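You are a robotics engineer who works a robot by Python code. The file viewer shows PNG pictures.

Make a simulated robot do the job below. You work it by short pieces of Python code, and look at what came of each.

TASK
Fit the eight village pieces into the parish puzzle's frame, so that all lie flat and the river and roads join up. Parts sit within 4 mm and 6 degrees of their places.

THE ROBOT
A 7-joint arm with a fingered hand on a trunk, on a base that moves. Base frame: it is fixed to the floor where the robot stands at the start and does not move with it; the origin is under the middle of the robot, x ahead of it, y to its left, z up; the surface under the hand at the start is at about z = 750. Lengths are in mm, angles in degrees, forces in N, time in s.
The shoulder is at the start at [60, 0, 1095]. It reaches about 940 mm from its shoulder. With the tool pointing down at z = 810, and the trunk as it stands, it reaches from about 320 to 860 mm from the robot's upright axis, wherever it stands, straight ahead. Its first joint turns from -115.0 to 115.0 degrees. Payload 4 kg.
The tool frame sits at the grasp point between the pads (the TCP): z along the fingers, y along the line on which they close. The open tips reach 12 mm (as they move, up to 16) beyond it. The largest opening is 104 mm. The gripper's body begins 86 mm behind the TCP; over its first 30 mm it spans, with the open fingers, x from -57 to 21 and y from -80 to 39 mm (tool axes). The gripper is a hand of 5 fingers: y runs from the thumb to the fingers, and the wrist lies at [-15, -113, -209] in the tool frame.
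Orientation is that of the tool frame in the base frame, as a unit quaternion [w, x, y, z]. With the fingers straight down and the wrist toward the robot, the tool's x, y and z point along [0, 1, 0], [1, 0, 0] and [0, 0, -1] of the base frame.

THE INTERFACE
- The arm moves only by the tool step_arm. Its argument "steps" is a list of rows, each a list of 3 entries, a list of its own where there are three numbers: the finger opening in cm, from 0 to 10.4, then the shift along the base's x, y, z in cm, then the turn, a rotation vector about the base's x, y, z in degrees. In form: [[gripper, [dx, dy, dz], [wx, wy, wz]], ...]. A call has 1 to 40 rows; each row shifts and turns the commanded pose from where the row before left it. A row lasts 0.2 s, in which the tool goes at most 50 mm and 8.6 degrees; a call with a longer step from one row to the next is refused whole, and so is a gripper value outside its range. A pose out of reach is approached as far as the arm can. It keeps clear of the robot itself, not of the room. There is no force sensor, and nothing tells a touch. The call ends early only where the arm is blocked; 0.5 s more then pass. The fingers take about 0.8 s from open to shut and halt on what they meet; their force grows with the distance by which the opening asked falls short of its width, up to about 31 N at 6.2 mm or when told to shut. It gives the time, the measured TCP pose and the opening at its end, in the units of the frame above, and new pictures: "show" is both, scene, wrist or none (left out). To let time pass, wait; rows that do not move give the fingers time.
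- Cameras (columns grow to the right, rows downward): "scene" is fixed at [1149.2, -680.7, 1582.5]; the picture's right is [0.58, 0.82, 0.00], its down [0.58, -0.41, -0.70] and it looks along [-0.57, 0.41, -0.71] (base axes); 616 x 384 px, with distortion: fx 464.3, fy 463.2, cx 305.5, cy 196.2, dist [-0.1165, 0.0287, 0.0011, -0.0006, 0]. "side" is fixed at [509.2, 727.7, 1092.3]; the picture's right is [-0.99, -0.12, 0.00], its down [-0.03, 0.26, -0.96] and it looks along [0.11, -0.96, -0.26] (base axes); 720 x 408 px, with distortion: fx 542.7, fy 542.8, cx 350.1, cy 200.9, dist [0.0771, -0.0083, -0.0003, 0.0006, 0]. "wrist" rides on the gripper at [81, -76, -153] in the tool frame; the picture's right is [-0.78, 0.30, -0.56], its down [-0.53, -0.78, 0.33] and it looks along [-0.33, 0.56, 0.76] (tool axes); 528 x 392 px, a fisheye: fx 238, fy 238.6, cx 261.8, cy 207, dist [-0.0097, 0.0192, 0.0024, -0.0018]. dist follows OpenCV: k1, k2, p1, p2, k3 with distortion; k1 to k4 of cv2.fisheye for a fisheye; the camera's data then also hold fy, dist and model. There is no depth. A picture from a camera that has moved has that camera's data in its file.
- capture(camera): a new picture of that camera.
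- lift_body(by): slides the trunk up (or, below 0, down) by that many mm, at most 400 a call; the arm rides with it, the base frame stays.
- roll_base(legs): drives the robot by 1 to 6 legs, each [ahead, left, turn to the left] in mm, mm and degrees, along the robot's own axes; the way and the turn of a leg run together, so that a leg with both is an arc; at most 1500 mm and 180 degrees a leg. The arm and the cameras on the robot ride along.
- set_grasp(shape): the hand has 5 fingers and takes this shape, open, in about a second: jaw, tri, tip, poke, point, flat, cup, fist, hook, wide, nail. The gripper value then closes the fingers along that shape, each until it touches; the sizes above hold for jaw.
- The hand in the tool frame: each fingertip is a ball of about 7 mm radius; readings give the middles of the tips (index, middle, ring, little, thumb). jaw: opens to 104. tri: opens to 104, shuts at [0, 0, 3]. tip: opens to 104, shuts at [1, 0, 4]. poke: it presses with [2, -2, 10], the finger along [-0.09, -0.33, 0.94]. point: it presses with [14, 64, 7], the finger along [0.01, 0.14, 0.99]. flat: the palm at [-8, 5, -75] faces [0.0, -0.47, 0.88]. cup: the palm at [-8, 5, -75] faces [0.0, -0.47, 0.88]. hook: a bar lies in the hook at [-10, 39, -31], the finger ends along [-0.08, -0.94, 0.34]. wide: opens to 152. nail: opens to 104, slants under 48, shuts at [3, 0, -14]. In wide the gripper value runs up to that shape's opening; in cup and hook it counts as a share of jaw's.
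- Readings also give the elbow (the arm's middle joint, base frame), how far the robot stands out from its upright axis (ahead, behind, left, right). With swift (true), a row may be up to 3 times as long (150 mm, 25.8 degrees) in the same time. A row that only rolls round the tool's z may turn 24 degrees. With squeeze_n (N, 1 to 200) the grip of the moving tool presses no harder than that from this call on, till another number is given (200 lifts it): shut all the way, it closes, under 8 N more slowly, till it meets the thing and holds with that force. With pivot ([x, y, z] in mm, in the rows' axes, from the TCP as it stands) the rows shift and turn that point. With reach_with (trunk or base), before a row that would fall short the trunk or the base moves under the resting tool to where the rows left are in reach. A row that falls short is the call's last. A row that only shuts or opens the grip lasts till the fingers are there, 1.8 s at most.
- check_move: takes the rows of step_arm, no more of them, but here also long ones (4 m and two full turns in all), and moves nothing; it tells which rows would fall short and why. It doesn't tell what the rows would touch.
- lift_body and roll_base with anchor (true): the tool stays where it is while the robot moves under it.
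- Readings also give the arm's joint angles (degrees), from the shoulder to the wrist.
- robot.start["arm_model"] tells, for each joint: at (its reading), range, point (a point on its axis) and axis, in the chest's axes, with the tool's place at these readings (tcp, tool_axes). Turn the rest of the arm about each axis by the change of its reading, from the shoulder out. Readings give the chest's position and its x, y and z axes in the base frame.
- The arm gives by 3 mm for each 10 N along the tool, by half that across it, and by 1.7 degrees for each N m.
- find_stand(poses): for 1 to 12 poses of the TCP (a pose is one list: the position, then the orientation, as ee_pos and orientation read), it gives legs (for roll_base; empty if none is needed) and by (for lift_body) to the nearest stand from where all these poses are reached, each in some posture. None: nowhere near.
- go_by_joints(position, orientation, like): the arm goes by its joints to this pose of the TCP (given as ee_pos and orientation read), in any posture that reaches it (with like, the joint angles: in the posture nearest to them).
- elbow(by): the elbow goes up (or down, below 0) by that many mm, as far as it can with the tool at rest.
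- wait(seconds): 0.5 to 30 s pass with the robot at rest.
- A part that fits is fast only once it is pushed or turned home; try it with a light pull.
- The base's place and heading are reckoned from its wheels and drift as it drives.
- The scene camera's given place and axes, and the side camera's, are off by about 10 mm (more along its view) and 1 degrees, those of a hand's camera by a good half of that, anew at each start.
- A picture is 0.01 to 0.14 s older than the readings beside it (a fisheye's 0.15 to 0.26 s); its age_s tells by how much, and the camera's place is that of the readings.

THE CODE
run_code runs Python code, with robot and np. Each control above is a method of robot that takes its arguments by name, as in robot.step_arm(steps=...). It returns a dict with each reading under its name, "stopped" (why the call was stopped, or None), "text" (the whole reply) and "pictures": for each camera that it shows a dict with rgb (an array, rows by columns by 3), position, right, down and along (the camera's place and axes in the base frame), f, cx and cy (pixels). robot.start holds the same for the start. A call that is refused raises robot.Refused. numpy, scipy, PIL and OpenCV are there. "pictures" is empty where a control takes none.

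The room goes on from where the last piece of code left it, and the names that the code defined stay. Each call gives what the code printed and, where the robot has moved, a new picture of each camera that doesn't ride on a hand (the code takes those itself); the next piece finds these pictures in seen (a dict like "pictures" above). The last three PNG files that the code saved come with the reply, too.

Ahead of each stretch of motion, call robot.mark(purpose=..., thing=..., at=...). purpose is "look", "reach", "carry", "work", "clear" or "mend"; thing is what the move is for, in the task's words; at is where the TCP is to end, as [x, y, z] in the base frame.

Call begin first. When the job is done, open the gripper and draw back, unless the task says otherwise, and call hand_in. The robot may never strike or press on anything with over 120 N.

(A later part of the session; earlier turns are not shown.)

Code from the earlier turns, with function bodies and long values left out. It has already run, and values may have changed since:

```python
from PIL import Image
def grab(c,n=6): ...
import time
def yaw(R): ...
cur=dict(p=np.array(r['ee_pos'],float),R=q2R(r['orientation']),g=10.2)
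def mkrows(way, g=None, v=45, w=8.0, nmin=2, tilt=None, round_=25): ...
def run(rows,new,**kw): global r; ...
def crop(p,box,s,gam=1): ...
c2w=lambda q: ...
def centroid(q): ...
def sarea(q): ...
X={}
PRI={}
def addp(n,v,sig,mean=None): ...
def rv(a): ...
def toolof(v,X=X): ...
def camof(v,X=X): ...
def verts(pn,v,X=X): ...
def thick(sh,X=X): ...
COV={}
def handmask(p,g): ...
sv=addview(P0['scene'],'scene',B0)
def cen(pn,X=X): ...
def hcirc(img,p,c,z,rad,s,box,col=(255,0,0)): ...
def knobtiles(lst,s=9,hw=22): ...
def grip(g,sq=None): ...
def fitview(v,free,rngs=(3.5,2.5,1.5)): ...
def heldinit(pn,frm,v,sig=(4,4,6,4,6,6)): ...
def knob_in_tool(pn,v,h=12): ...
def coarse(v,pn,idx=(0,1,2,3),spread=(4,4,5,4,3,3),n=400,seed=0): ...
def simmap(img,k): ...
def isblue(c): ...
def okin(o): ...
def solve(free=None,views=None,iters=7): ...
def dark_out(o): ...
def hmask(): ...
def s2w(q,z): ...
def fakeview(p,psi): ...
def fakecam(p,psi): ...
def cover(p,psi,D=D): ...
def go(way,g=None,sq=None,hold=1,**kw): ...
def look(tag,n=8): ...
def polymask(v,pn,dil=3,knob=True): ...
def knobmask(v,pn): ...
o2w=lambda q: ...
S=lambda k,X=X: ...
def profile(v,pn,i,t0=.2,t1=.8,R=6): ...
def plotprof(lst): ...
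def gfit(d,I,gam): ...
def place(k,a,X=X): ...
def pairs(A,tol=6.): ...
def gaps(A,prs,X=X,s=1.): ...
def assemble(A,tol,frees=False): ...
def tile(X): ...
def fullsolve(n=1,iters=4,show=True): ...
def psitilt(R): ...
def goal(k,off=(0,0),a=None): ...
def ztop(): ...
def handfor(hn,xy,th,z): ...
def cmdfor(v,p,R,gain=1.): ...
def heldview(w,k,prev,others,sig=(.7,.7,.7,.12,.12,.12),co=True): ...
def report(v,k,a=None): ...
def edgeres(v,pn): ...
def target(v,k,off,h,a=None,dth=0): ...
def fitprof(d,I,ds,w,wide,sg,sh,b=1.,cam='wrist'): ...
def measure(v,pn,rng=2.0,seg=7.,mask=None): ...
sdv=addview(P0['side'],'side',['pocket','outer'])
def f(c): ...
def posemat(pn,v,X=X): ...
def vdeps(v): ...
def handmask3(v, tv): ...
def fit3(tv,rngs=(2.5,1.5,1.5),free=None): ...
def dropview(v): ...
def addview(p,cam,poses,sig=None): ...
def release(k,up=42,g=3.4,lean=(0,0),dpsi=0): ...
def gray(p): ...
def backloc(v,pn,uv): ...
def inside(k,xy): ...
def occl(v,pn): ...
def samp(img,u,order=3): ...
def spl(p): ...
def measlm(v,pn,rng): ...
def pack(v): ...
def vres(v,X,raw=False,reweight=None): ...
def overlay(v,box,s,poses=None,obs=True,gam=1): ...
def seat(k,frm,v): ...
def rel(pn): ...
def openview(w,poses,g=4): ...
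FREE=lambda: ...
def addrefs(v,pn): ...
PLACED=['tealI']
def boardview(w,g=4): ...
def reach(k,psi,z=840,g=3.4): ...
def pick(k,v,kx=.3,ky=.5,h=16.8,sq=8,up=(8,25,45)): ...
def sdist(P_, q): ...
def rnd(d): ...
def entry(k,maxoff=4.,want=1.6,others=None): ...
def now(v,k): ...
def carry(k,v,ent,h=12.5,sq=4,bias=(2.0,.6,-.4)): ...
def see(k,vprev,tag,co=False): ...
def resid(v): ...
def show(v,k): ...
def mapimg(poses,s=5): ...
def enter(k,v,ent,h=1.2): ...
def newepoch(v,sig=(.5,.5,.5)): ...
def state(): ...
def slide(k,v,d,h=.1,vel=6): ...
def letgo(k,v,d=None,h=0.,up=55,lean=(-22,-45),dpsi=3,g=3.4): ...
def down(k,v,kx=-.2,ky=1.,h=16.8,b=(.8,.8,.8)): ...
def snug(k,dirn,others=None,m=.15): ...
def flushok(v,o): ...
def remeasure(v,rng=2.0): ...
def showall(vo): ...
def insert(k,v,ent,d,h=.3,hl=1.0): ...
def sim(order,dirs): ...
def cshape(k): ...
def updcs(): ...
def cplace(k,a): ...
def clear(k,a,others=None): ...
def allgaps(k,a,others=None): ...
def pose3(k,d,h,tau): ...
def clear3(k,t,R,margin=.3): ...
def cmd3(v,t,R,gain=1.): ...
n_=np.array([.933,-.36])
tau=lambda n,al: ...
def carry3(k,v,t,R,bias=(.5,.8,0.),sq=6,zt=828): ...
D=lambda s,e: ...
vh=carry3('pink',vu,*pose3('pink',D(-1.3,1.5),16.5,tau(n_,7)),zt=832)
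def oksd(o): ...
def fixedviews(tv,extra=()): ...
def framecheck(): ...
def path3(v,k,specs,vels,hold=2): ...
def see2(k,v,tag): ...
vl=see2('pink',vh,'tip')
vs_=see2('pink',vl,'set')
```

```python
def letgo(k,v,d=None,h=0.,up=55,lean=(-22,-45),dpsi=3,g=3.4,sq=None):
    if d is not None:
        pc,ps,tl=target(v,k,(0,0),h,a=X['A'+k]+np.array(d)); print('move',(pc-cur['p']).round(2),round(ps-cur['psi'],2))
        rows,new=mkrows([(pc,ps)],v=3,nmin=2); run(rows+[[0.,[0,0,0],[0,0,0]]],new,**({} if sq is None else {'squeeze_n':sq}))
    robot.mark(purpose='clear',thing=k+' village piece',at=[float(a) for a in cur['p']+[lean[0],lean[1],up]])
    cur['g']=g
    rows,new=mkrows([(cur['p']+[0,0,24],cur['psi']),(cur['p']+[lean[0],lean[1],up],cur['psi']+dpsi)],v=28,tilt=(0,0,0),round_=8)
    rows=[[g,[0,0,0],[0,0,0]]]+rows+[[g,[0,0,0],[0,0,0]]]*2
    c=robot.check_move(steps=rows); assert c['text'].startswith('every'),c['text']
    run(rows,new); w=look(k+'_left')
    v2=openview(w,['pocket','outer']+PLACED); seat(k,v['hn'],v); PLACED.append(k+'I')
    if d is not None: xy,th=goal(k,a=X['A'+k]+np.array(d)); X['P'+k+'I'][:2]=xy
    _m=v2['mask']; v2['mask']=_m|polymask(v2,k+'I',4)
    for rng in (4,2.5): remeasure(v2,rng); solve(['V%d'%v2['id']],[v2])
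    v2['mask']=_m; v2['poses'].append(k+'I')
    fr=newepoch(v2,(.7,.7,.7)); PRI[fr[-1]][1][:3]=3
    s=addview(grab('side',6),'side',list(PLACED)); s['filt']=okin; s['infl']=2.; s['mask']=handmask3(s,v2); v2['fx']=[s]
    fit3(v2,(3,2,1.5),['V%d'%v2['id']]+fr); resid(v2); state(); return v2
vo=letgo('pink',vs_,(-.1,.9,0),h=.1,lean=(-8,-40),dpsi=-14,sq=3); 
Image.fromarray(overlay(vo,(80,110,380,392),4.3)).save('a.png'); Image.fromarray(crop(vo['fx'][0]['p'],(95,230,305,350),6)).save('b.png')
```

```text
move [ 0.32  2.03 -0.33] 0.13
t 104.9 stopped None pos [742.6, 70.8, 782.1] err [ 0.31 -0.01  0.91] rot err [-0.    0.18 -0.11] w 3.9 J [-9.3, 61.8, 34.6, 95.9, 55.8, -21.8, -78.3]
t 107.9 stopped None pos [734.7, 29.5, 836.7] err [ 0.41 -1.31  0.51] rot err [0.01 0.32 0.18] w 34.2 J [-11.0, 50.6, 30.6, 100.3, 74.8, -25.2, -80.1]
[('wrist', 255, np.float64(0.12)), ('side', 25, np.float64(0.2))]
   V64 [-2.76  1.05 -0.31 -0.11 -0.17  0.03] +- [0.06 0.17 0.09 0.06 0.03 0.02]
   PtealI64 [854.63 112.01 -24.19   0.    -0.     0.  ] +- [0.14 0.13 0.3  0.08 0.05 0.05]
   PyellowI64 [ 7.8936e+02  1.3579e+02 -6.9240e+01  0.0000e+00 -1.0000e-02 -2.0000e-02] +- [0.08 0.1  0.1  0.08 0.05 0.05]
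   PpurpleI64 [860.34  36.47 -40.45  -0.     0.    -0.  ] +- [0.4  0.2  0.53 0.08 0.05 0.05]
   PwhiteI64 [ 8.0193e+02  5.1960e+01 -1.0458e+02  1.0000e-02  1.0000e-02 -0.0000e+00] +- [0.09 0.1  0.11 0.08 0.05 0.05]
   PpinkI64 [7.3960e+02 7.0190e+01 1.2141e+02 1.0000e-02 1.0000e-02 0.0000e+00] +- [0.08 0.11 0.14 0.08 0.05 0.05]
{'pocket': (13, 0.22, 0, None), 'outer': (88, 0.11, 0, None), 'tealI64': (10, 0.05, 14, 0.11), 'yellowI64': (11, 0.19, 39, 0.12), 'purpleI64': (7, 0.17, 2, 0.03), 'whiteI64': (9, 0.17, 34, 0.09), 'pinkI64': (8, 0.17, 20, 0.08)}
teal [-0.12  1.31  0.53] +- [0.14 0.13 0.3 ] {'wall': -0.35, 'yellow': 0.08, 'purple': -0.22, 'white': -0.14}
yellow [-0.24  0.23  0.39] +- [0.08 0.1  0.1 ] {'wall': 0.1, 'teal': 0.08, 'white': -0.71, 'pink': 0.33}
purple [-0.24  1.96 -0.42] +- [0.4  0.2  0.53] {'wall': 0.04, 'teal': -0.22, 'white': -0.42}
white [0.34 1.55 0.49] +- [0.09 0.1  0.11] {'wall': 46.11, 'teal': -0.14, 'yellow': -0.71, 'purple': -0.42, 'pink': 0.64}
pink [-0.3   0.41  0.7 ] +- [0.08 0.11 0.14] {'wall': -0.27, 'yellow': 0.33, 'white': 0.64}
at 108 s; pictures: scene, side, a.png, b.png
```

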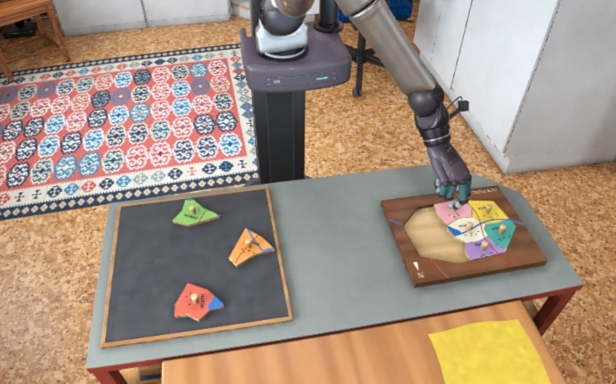

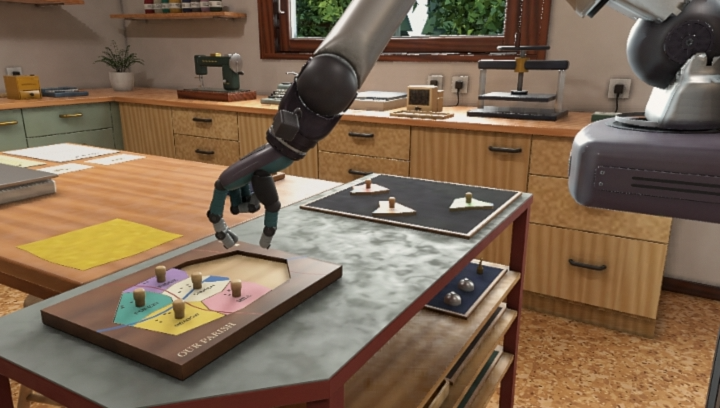

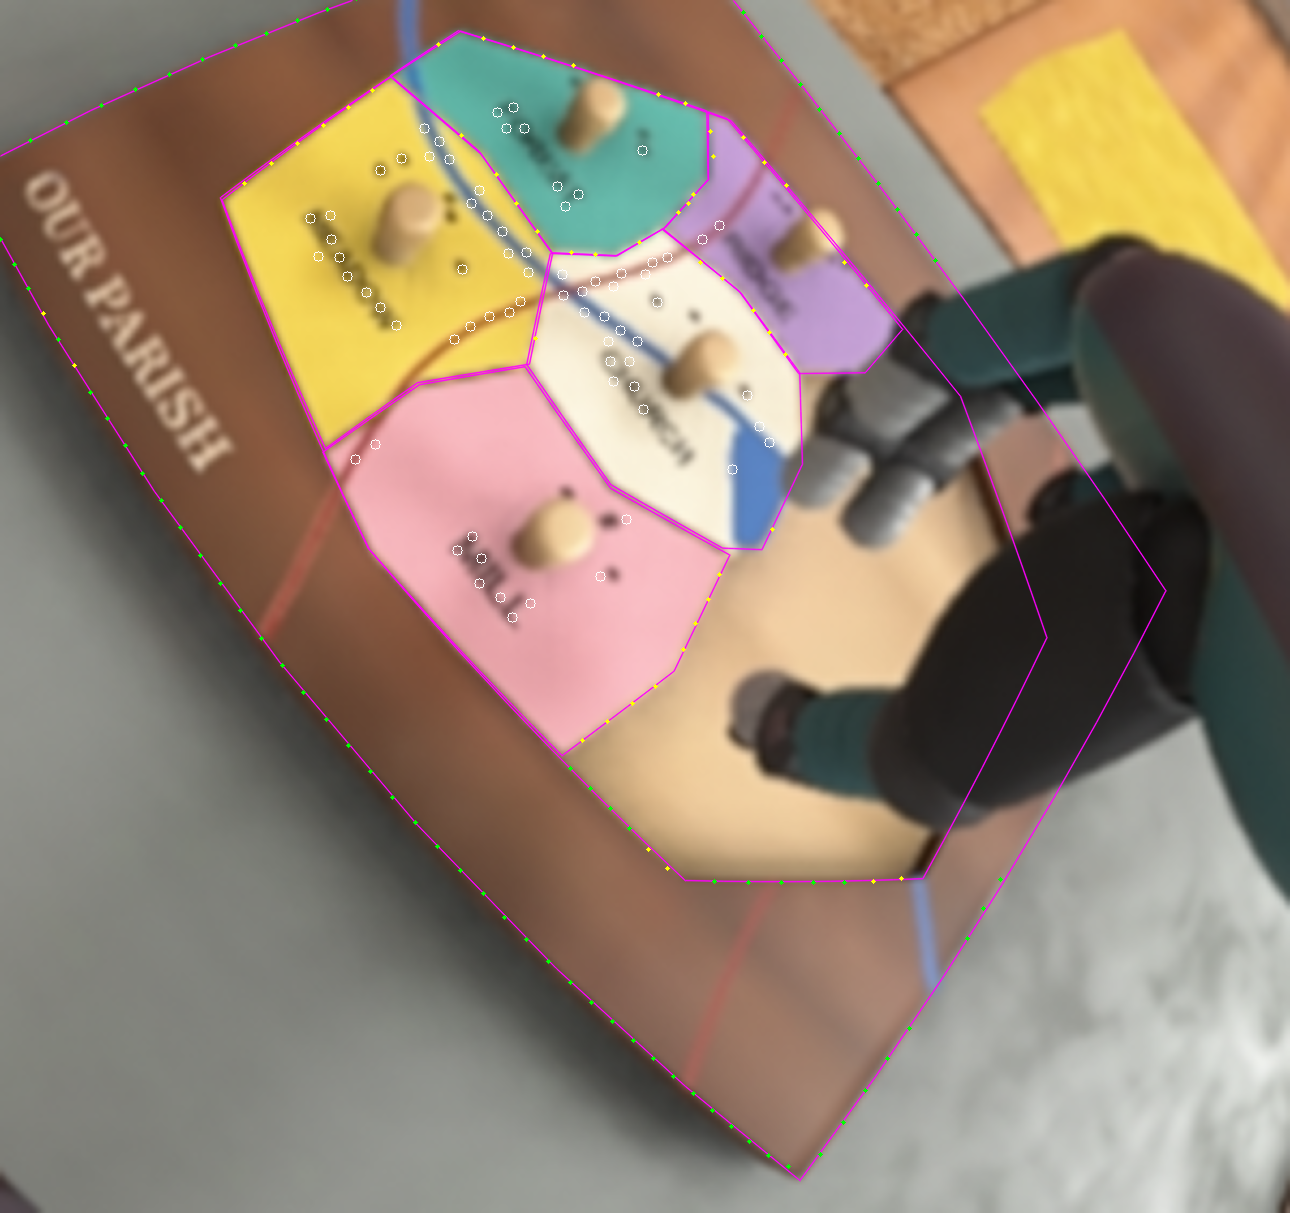

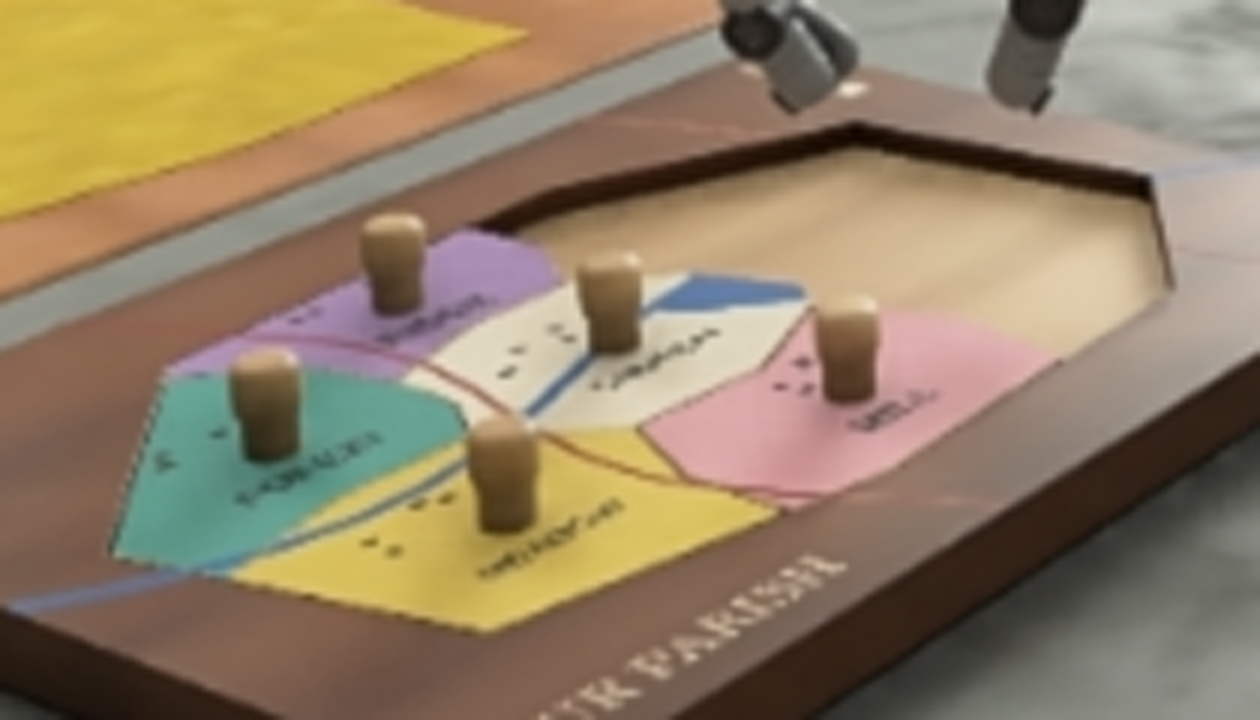

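```python
vp=reach('red',-92)
e=vres(vp,X,True); assert np.median(np.abs(e))<.3 and sum(o['pn']=='red0' for o in vp['obs'])>15
Image.fromarray(overlay(vp,(0,60,400,392),3.3)).save('b.png')
print(addrefs(vp,'red0')); t0=time.time(); fullsolve(1); updcs(); state(); print(time.time()-t0)
vd=down('red',vp)
Image.fromarray(overlay(vd,(150,150,370,350),5)).save('a.png')
```

```text
t 112.3 stopped None pos [621.1, -556.0, 840.1] err [1.27 0.3  0.1 ] rot err [0.   0.23 0.17] w 34.2 J [28.4, 60.9, 18.6, 69.7, 110.4, -44.7, -84.7]
red_pre n 61 med 0.113
   V66 [ 0.88  0.56 -0.88 -0.19  0.16  0.03] +- [0.07 0.13 0.2  0.08 0.05 0.04]
{'red0': (46, 0.11), 'orange0': (6, 0.18), 'green0': (9, 0.18)}
knob in tool [-1.55  1.51 65.21]
3
zb [762.67] [0.3]
zf [765.36] [0.3]
gap [0.55 0.83] [0.13 0.13]
Cwrist [ 6.8  -8.14 -1.48  0.03  0.15  0.23] [0.16 0.16 0.26 0.03 0.03 0.03]
Ppocket [7.8911e+02 3.8850e+01 1.3000e-01] [0.91 0.91 0.37]
teal [-0.19  1.04  0.35] +- [0.17 0.16 0.3 ] {'wall': 0.02, 'yellow': -0.03, 'purple': -0.46, 'white': -0.29}
yellow [-0.07  0.19  0.33] +- [0.13 0.14 0.1 ] {'wall': 0.33, 'teal': -0.03, 'white': -0.61, 'pink': 0.54}
purple [-0.16  1.92 -0.34] +- [0.41 0.22 0.53] {'wall': 0.12, 'teal': -0.46, 'white': -0.45}
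white [0.41 1.45 0.32] +- [0.14 0.14 0.11] {'wall': 45.99, 'teal': -0.29, 'yellow': -0.61, 'purple': -0.45, 'pink': 0.47}
pink [-0.19  0.27  0.87] +- [0.13 0.15 0.15] {'wall': -0.17, 'yellow': 0.54, 'white': 0.47}
57.471373319625854
t 113.7 stopped None pos [618.2, -556.5, 779.5] err [0.91 0.88 1.03] rot err [0.   0.11 0.17] w 34.2 J [27.0, 67.5, 15.9, 68.0, 106.1, -41.0, -78.7]
red_down n 38 med 0.077
   V67 [ 1.34  0.54  0.34 -0.01  0.08  0.01] +- [0.09 0.1  0.21 0.11 0.09 0.07]
{'red0': (36, 0.07), 'green0': (2, 0.18)}
knob in tool [-0.19  0.8   4.4 ]
at 114 s; pictures: scene, side, b.png, a.png
```

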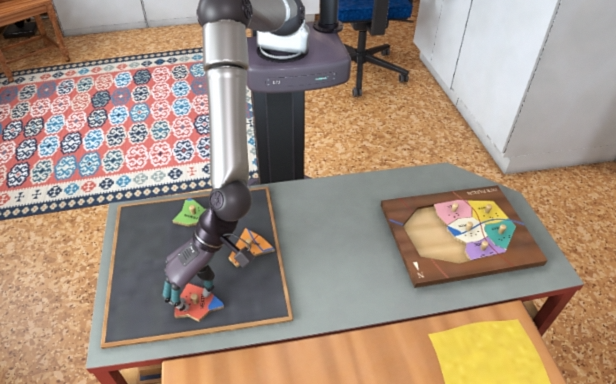

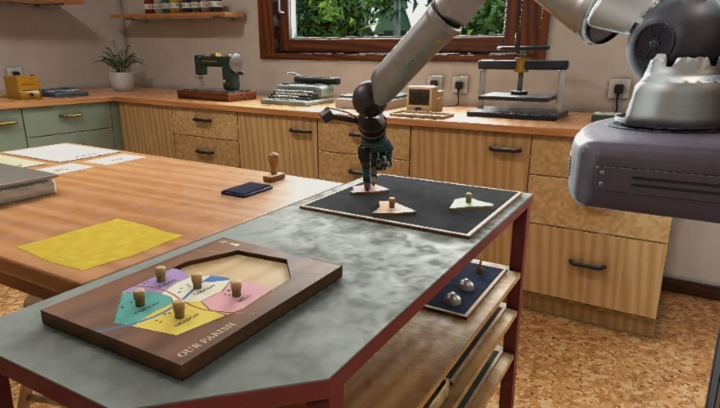

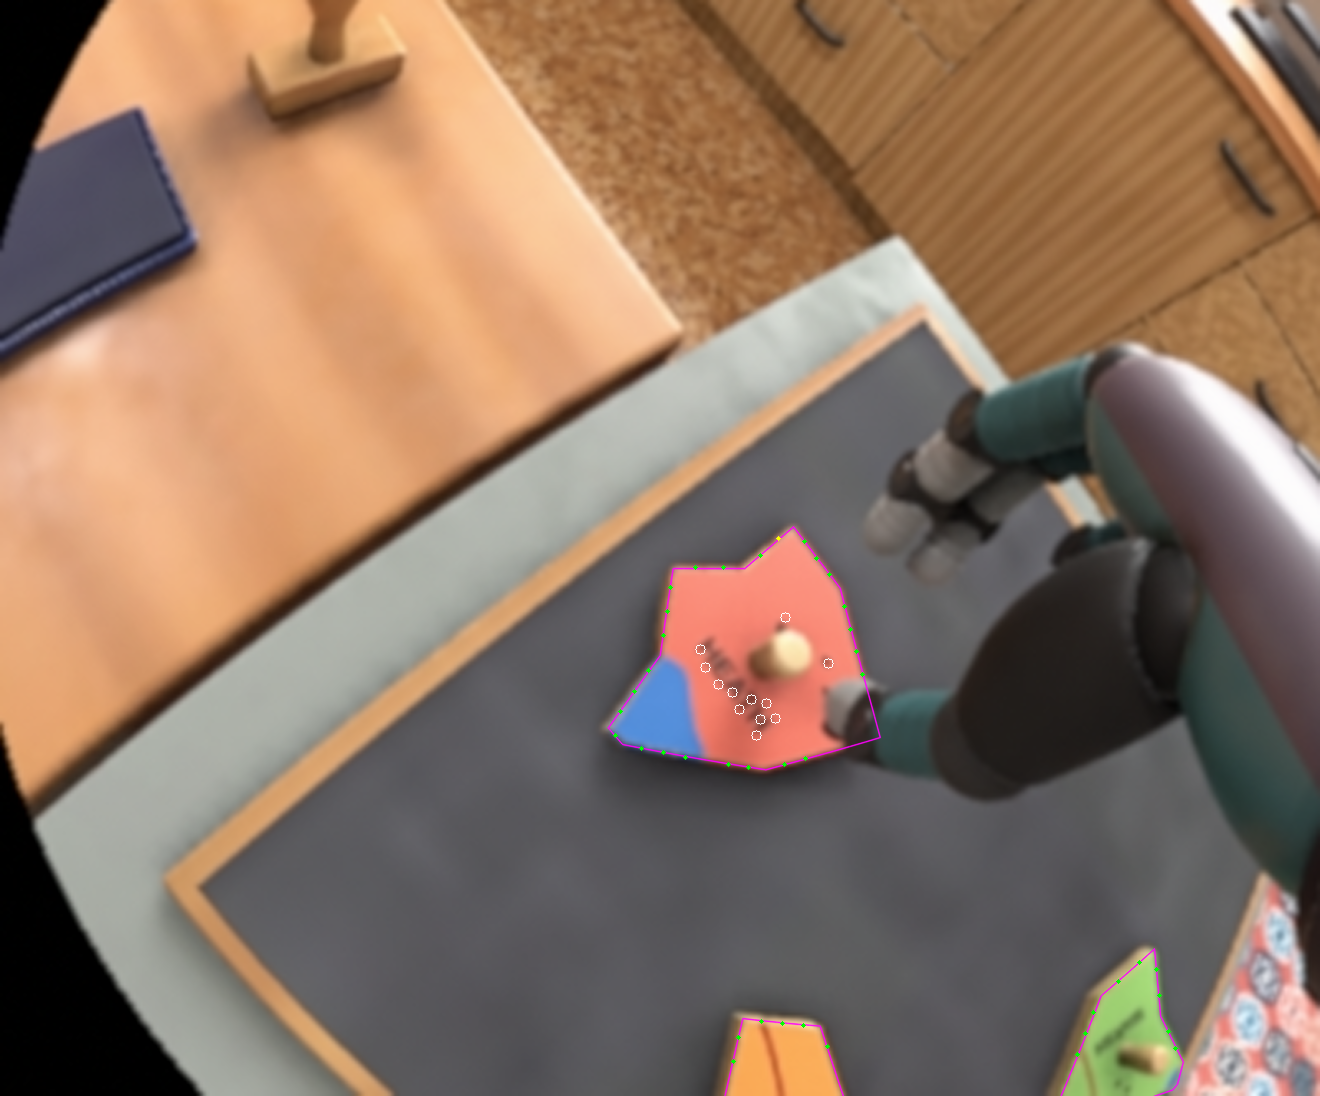

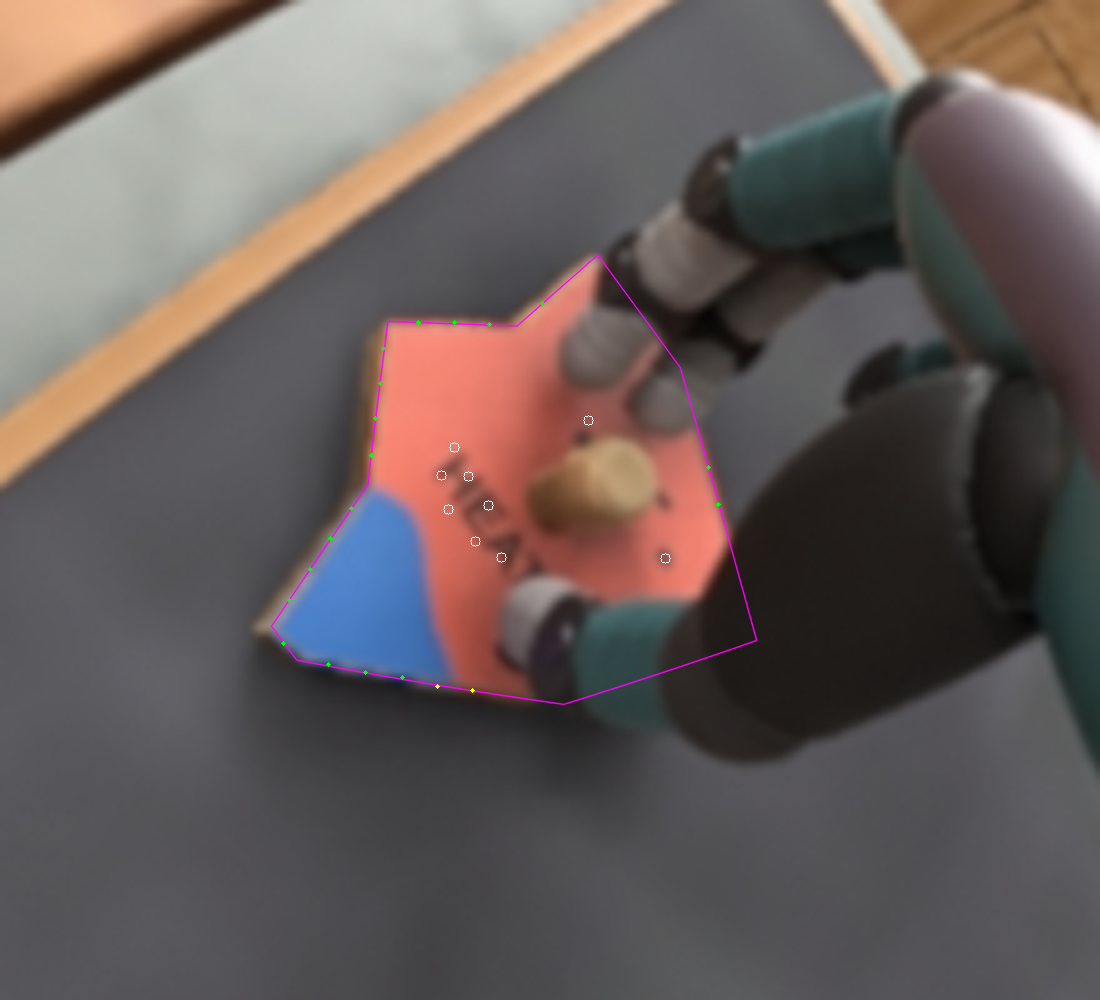

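```python
vu=pick('red',vd,kx=-.3,ky=.6,sq=6,up=(8,22,46))
Image.fromarray(overlay(vu,(180,170,340,330),7)).save('a.png')
ent=entry('red',10,2.4)
```

```text
t 116.1 stopped None pos [617.6, -556.6, 779.4] err [0.23 0.98 0.54] rot err [0.   0.11 0.17] w 5.0 J [27.1, 67.5, 15.9, 68.0, 106.1, -40.9, -78.8]
[ 0.08 -0.2   0.4 ] [[9.0, 12.3, 4.5], [-8.1, 7.7, 4.6], [-25.1, -6.8, -61.1], [-35.6, -8.2, -65.4], [-0.1, -9.8, 3.3]]
t 117.9 stopped None pos [626.4, -535.0, 827.0] err [1.03 0.58 2.14] rot err [0.   0.23 0.17] w 6.1 J [26.6, 61.3, 18.3, 72.1, 108.0, -44.5, -79.7]
[[8.0, 11.7, 4.1], [-9.1, 6.8, 2.9], [-24.6, -5.2, -63.3], [-37.5, -5.8, -69.0], [-0.1, -9.8, 3.3]]
coarse redH68 [  3.6   1.6  90.7 -16.    0.    0. ] -52.7
red_up n 45 med 0.074
   PredH68 [  3.75   1.74  91.19 -14.97  -1.76   0.11] +- [0.12 0.1  0.08 0.25 0.24 0.24]
red_up n 61 med 0.079
   V68 [ 0.78 -0.75  0.11 -0.02  0.08  0.02] +- [0.31 0.2  0.5  0.11 0.09 0.09]
entry [-6.09 -3.13 -0.01] {'wall': 2.48, 'purple': 7.34, 'white': 2.49} nominal {'wall': 0.72, 'purple': 1.41, 'white': 1.62}
at 118 s; pictures: scene, side, a.png
```

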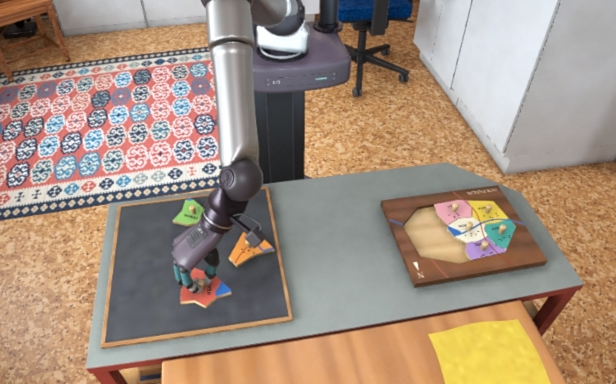

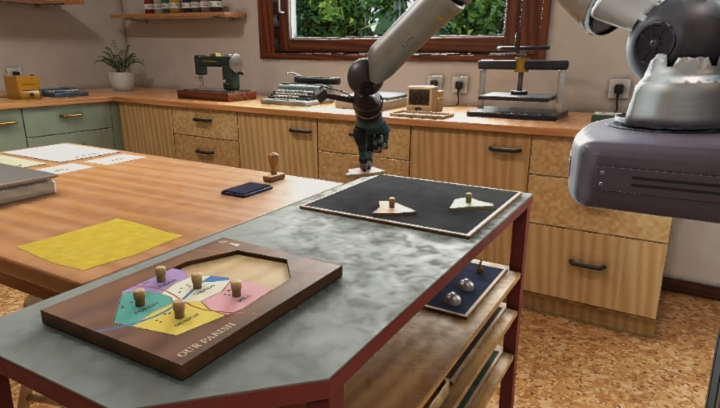

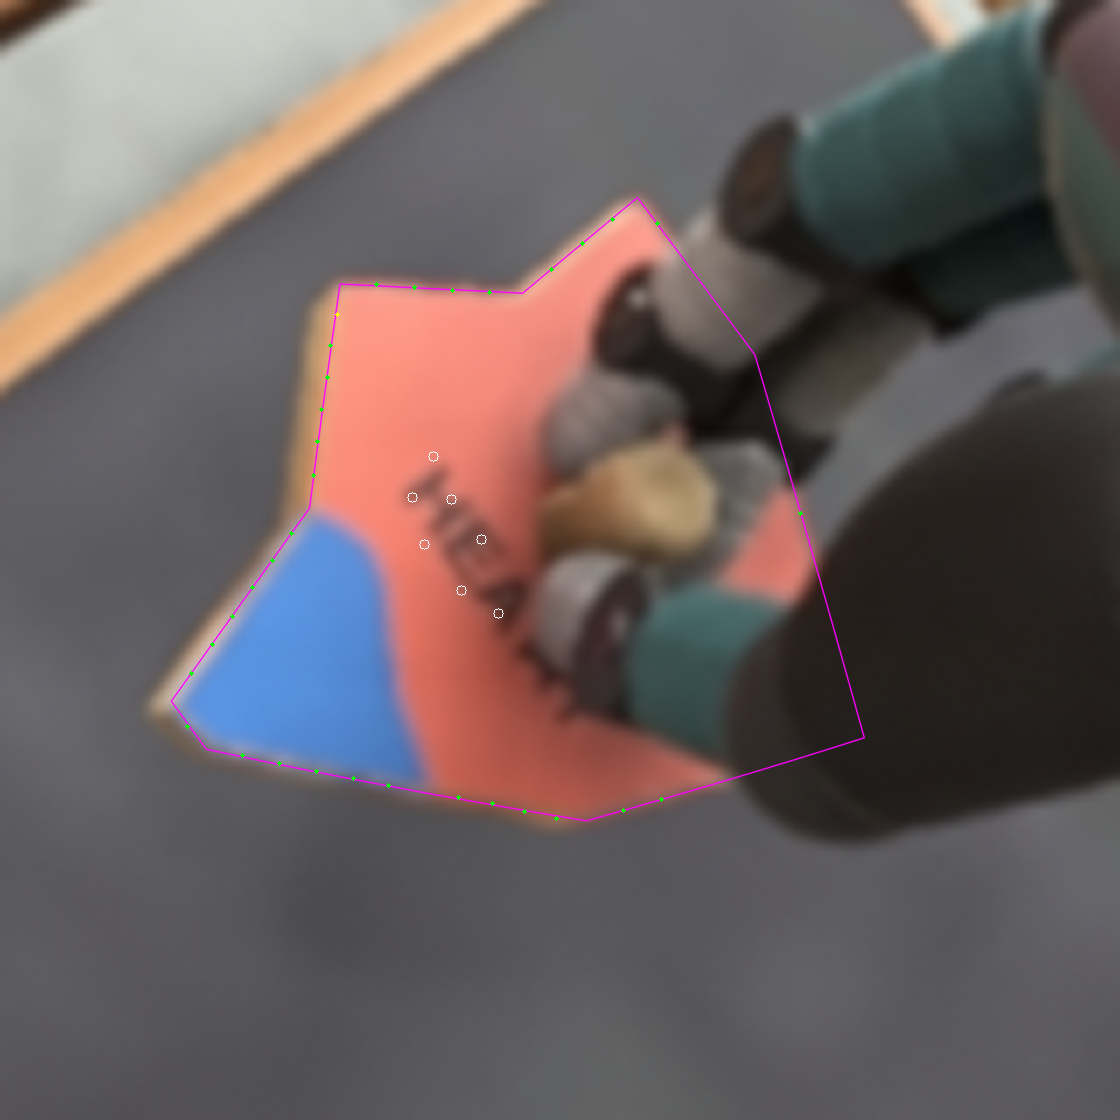

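```python
vh=carry('red',vu,ent,h=13,sq=6,bias=(0.,.5,.3)); show(vh,'red')
d=snug('red',(.8,.6),m=0.)
```

```text
to [806.4 -30.3 793.5] 3.8 [ 1.77  0.01 -0.  ]
t 122.2 stopped None pos [808.5, -28.6, 793.6] err [2.1  1.73 0.15] rot err [ 0.09  0.3  -0.14] w 5.0 J [-4.4, 62.9, 29.7, 83.5, 87.7, -14.4, -109.1]
[[8.0, 11.3, 4.4], [-8.4, 7.4, 3.7], [-25.3, -4.0, -64.6], [-37.5, -5.9, -69.9], [-0.1, -9.8, 3.3]]
coarse redH69 [  3.7   3.4  90.4 -15.   -1.8   0.1] -42.5
[('wrist', 380, np.float64(0.13)), ('side', 9, np.float64(0.1))]
   PredH69 [  3.81   1.76  92.21 -15.38  -2.27   0.4 ] +- [0.15 0.12 0.24 0.3  0.5  0.41]
   V69 [-1.78 -0.92 -0.16 -0.14  0.01 -0.04] +- [0.03 0.03 0.03 0.02 0.02 0.01]
piece - goal [-6.16 -2.16] yaw 0.94 height over seat 11.93 corners 11.32 12.52 tool-cmd [-0.05  1.48 -0.33]
clearance {'wall': 2.67, 'purple': 5.73, 'white': 1.31}
{'redH69': (31, 0.12, 13, 0.08), 'pocket': (33, 0.09, 0, None), 'outer': (84, 0.08, 0, None), 'tealI64': (12, 0.1, 25, 0.15), 'yellowI64': (25, 0.23, 36, 0.08), 'purpleI64': (12, 0.13, 25, 0.24), 'whiteI64': (12, 0.44, 27, 0.12), 'pinkI64': (27, 0.26, 18, 0.22)}
snug [0.42 1.88 0.06] {'wall': 1.14, 'purple': 0.0, 'white': -0.0}
at 122 s; pictures: scene, side, a.png, b.png
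```

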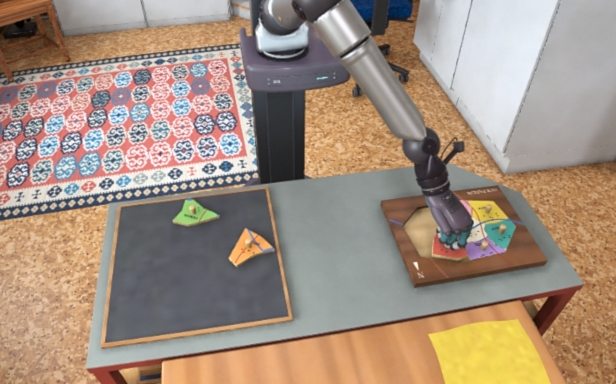

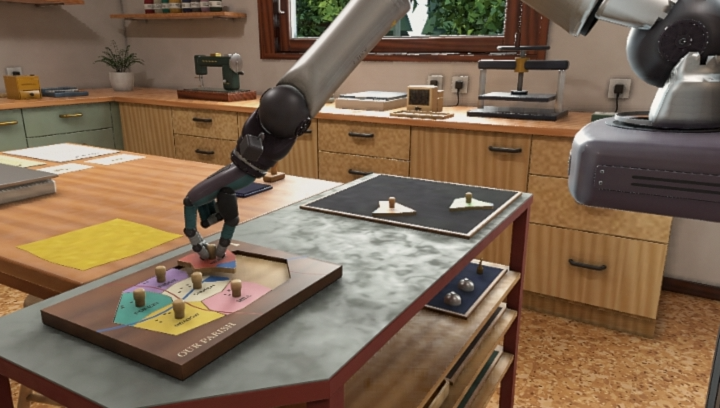

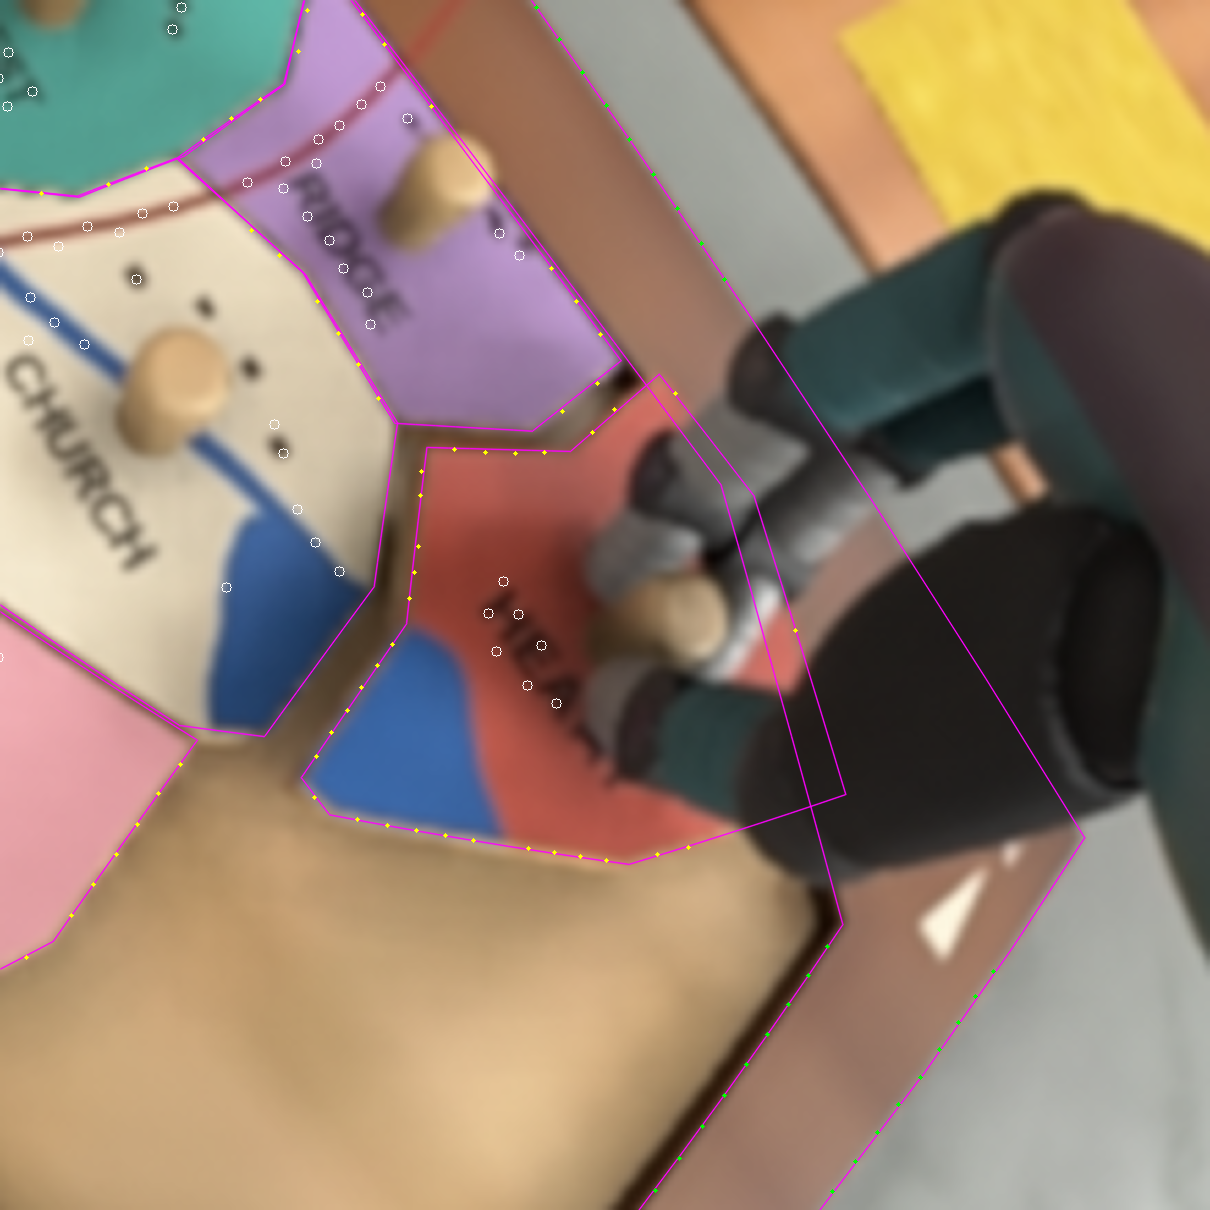

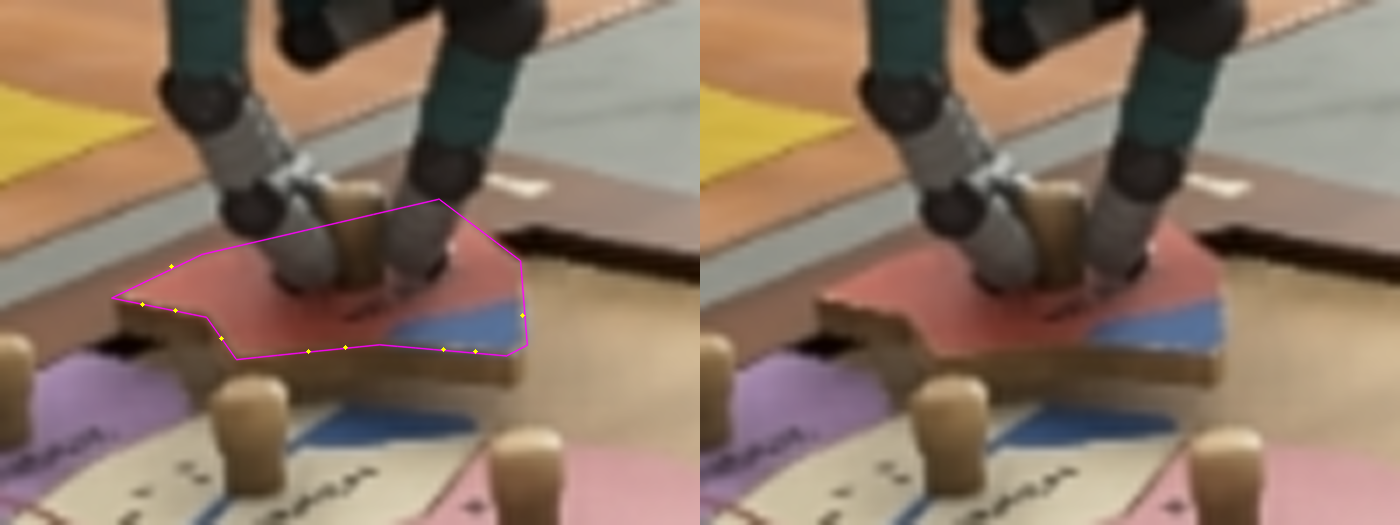

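```python
import inspect
show(vh,'red')
```

```text
at 122 s; pictures: a.png, b.png
```

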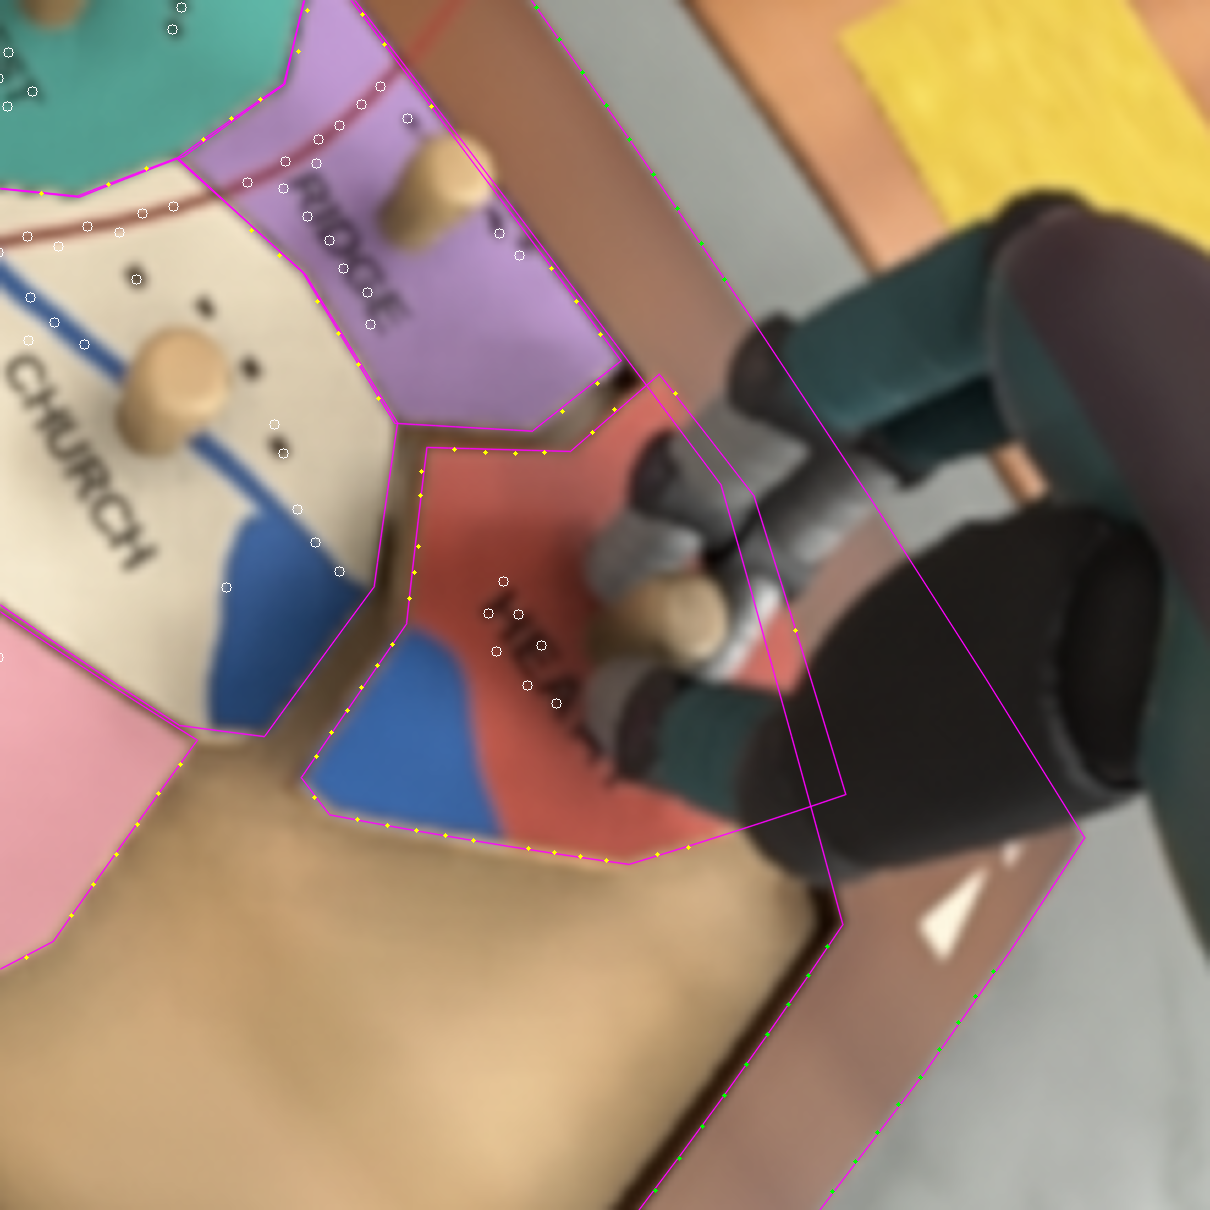

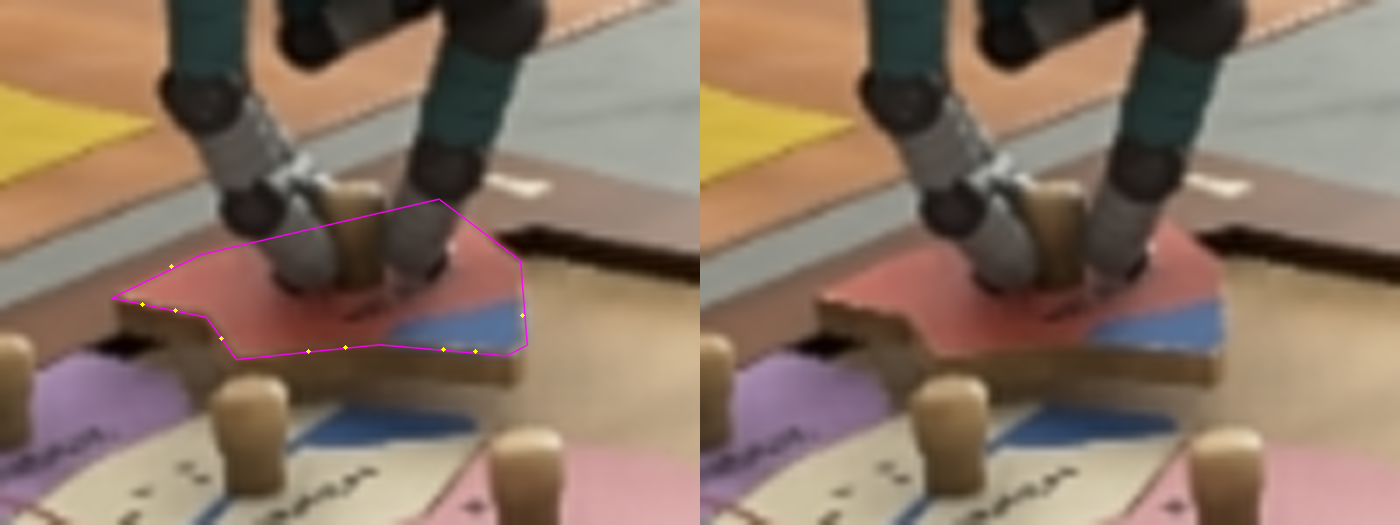

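```python
vs_=insert('red',vh,ent,d,h=-.2,hl=.6); show(vs_,'red')
```

```text
move [ -0.11  -1.09 -11.4 ] -0.93 then [ 6.5   5.02 -0.8 ]
t 124.0 stopped None pos [813.0, -26.8, 781.3] err [ 0.22 -0.4   0.05] rot err [-0.11 -0.01  0.31] w 5.0 J [-5.8, 64.5, 28.1, 82.4, 80.7, -13.4, -101.2]
[('wrist', 353, np.float64(0.14)), ('side', 4, np.float64(0.45))]
   PredH71 [  3.7    1.51  92.52 -15.87  -2.62   1.25] +- [0.23 0.19 0.35 0.4  0.72 0.47]
   V71 [-2.48 -0.88 -1.32 -0.07 -0.03  0.01] +- [0.03 0.02 0.03 0.02 0.02 0.01]
piece - goal [-1.16 -0.18] yaw 0.75 height over seat -0.42 corners -0.95 0.05 tool-cmd [-1.62 -0.34 -0.07]
clearance {'wall': 0.9, 'purple': 2.31, 'white': 1.27}
{'redH71': (17, 0.12, 12, 0.05), 'pocket': (25, 0.1, 0, None), 'outer': (75, 0.08, 0, None), 'tealI64': (12, 0.1, 25, 0.13), 'yellowI64': (26, 0.24, 36, 0.1), 'purpleI64': (10, 0.17, 27, 0.25), 'whiteI64': (14, 0.42, 27, 0.14), 'pinkI64': (29, 0.21, 18, 0.25)}
[('wrist', 353, np.float64(0.1)), ('side', 4, np.float64(0.46))]
   PredH71 [  3.7    1.51  92.53 -15.89  -2.59   1.29] +- [0.23 0.19 0.35 0.4  0.72 0.48]
   V71 [-2.5  -0.74 -1.18 -0.13  0.01 -0.08] +- [0.06 0.08 0.07 0.04 0.03 0.03]
   PtealI71 [ 8.5496e+02  1.1215e+02 -2.3920e+01 -3.0000e-02 -1.0000e-02  0.0000e+00] +- [0.09 0.08 0.12 0.08 0.05 0.05]
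   PyellowI71 [ 7.8970e+02  1.3589e+02 -6.9460e+01 -3.0000e-02 -1.0000e-02 -0.0000e+00] +- [0.09 0.08 0.07 0.07 0.05 0.05]
   PpurpleI71 [ 8.6072e+02  3.6000e+01 -4.0430e+01  0.0000e+00  2.0000e-02  0.0000e+00] +- [0.1  0.08 0.1  0.08 0.05 0.05]
   PwhiteI71 [ 8.0197e+02  5.2030e+01 -1.0459e+02  1.0000e-02  0.0000e+00 -1.0000e-02] +- [0.08 0.08 0.06 0.08 0.05 0.05]
   PpinkI71 [ 7.3967e+02  7.0510e+01  1.2090e+02  2.0000e-02  1.0000e-02 -0.0000e+00] +- [0.08 0.1  0.14 0.08 0.05 0.05]
piece - goal [-1.19 -0.06] yaw 0.67 height over seat -0.29 corners -0.9 0.21 tool-cmd [-1.63 -0.19  0.08]
clearance {'wall': 1.05, 'purple': 2.17, 'white': 1.35}
teal [0.08 1.36 0.57] +- [0.09 0.08 0.12] {'wall': -0.35, 'yellow': -0.12, 'purple': 0.08, 'white': -0.16}
yellow [0.18 0.38 0.21] +- [0.09 0.08 0.07] {'wall': 0.34, 'teal': -0.12, 'white': -0.68, 'pink': 0.38}
purple [ 0.35  1.64 -0.33] +- [0.1  0.08 0.1 ] {'wall': -0.24, 'teal': 0.08, 'white': 0.08}
white [0.5  1.65 0.41] +- [0.08 0.08 0.06] {'wall': 45.98, 'teal': -0.16, 'yellow': -0.68, 'purple': 0.08, 'pink': 0.6}
pink [-0.12  0.61  0.46] +- [0.08 0.1  0.14] {'wall': -0.03, 'yellow': 0.38, 'white': 0.6}
at 124 s; pictures: scene, side, a.png, b.png
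```

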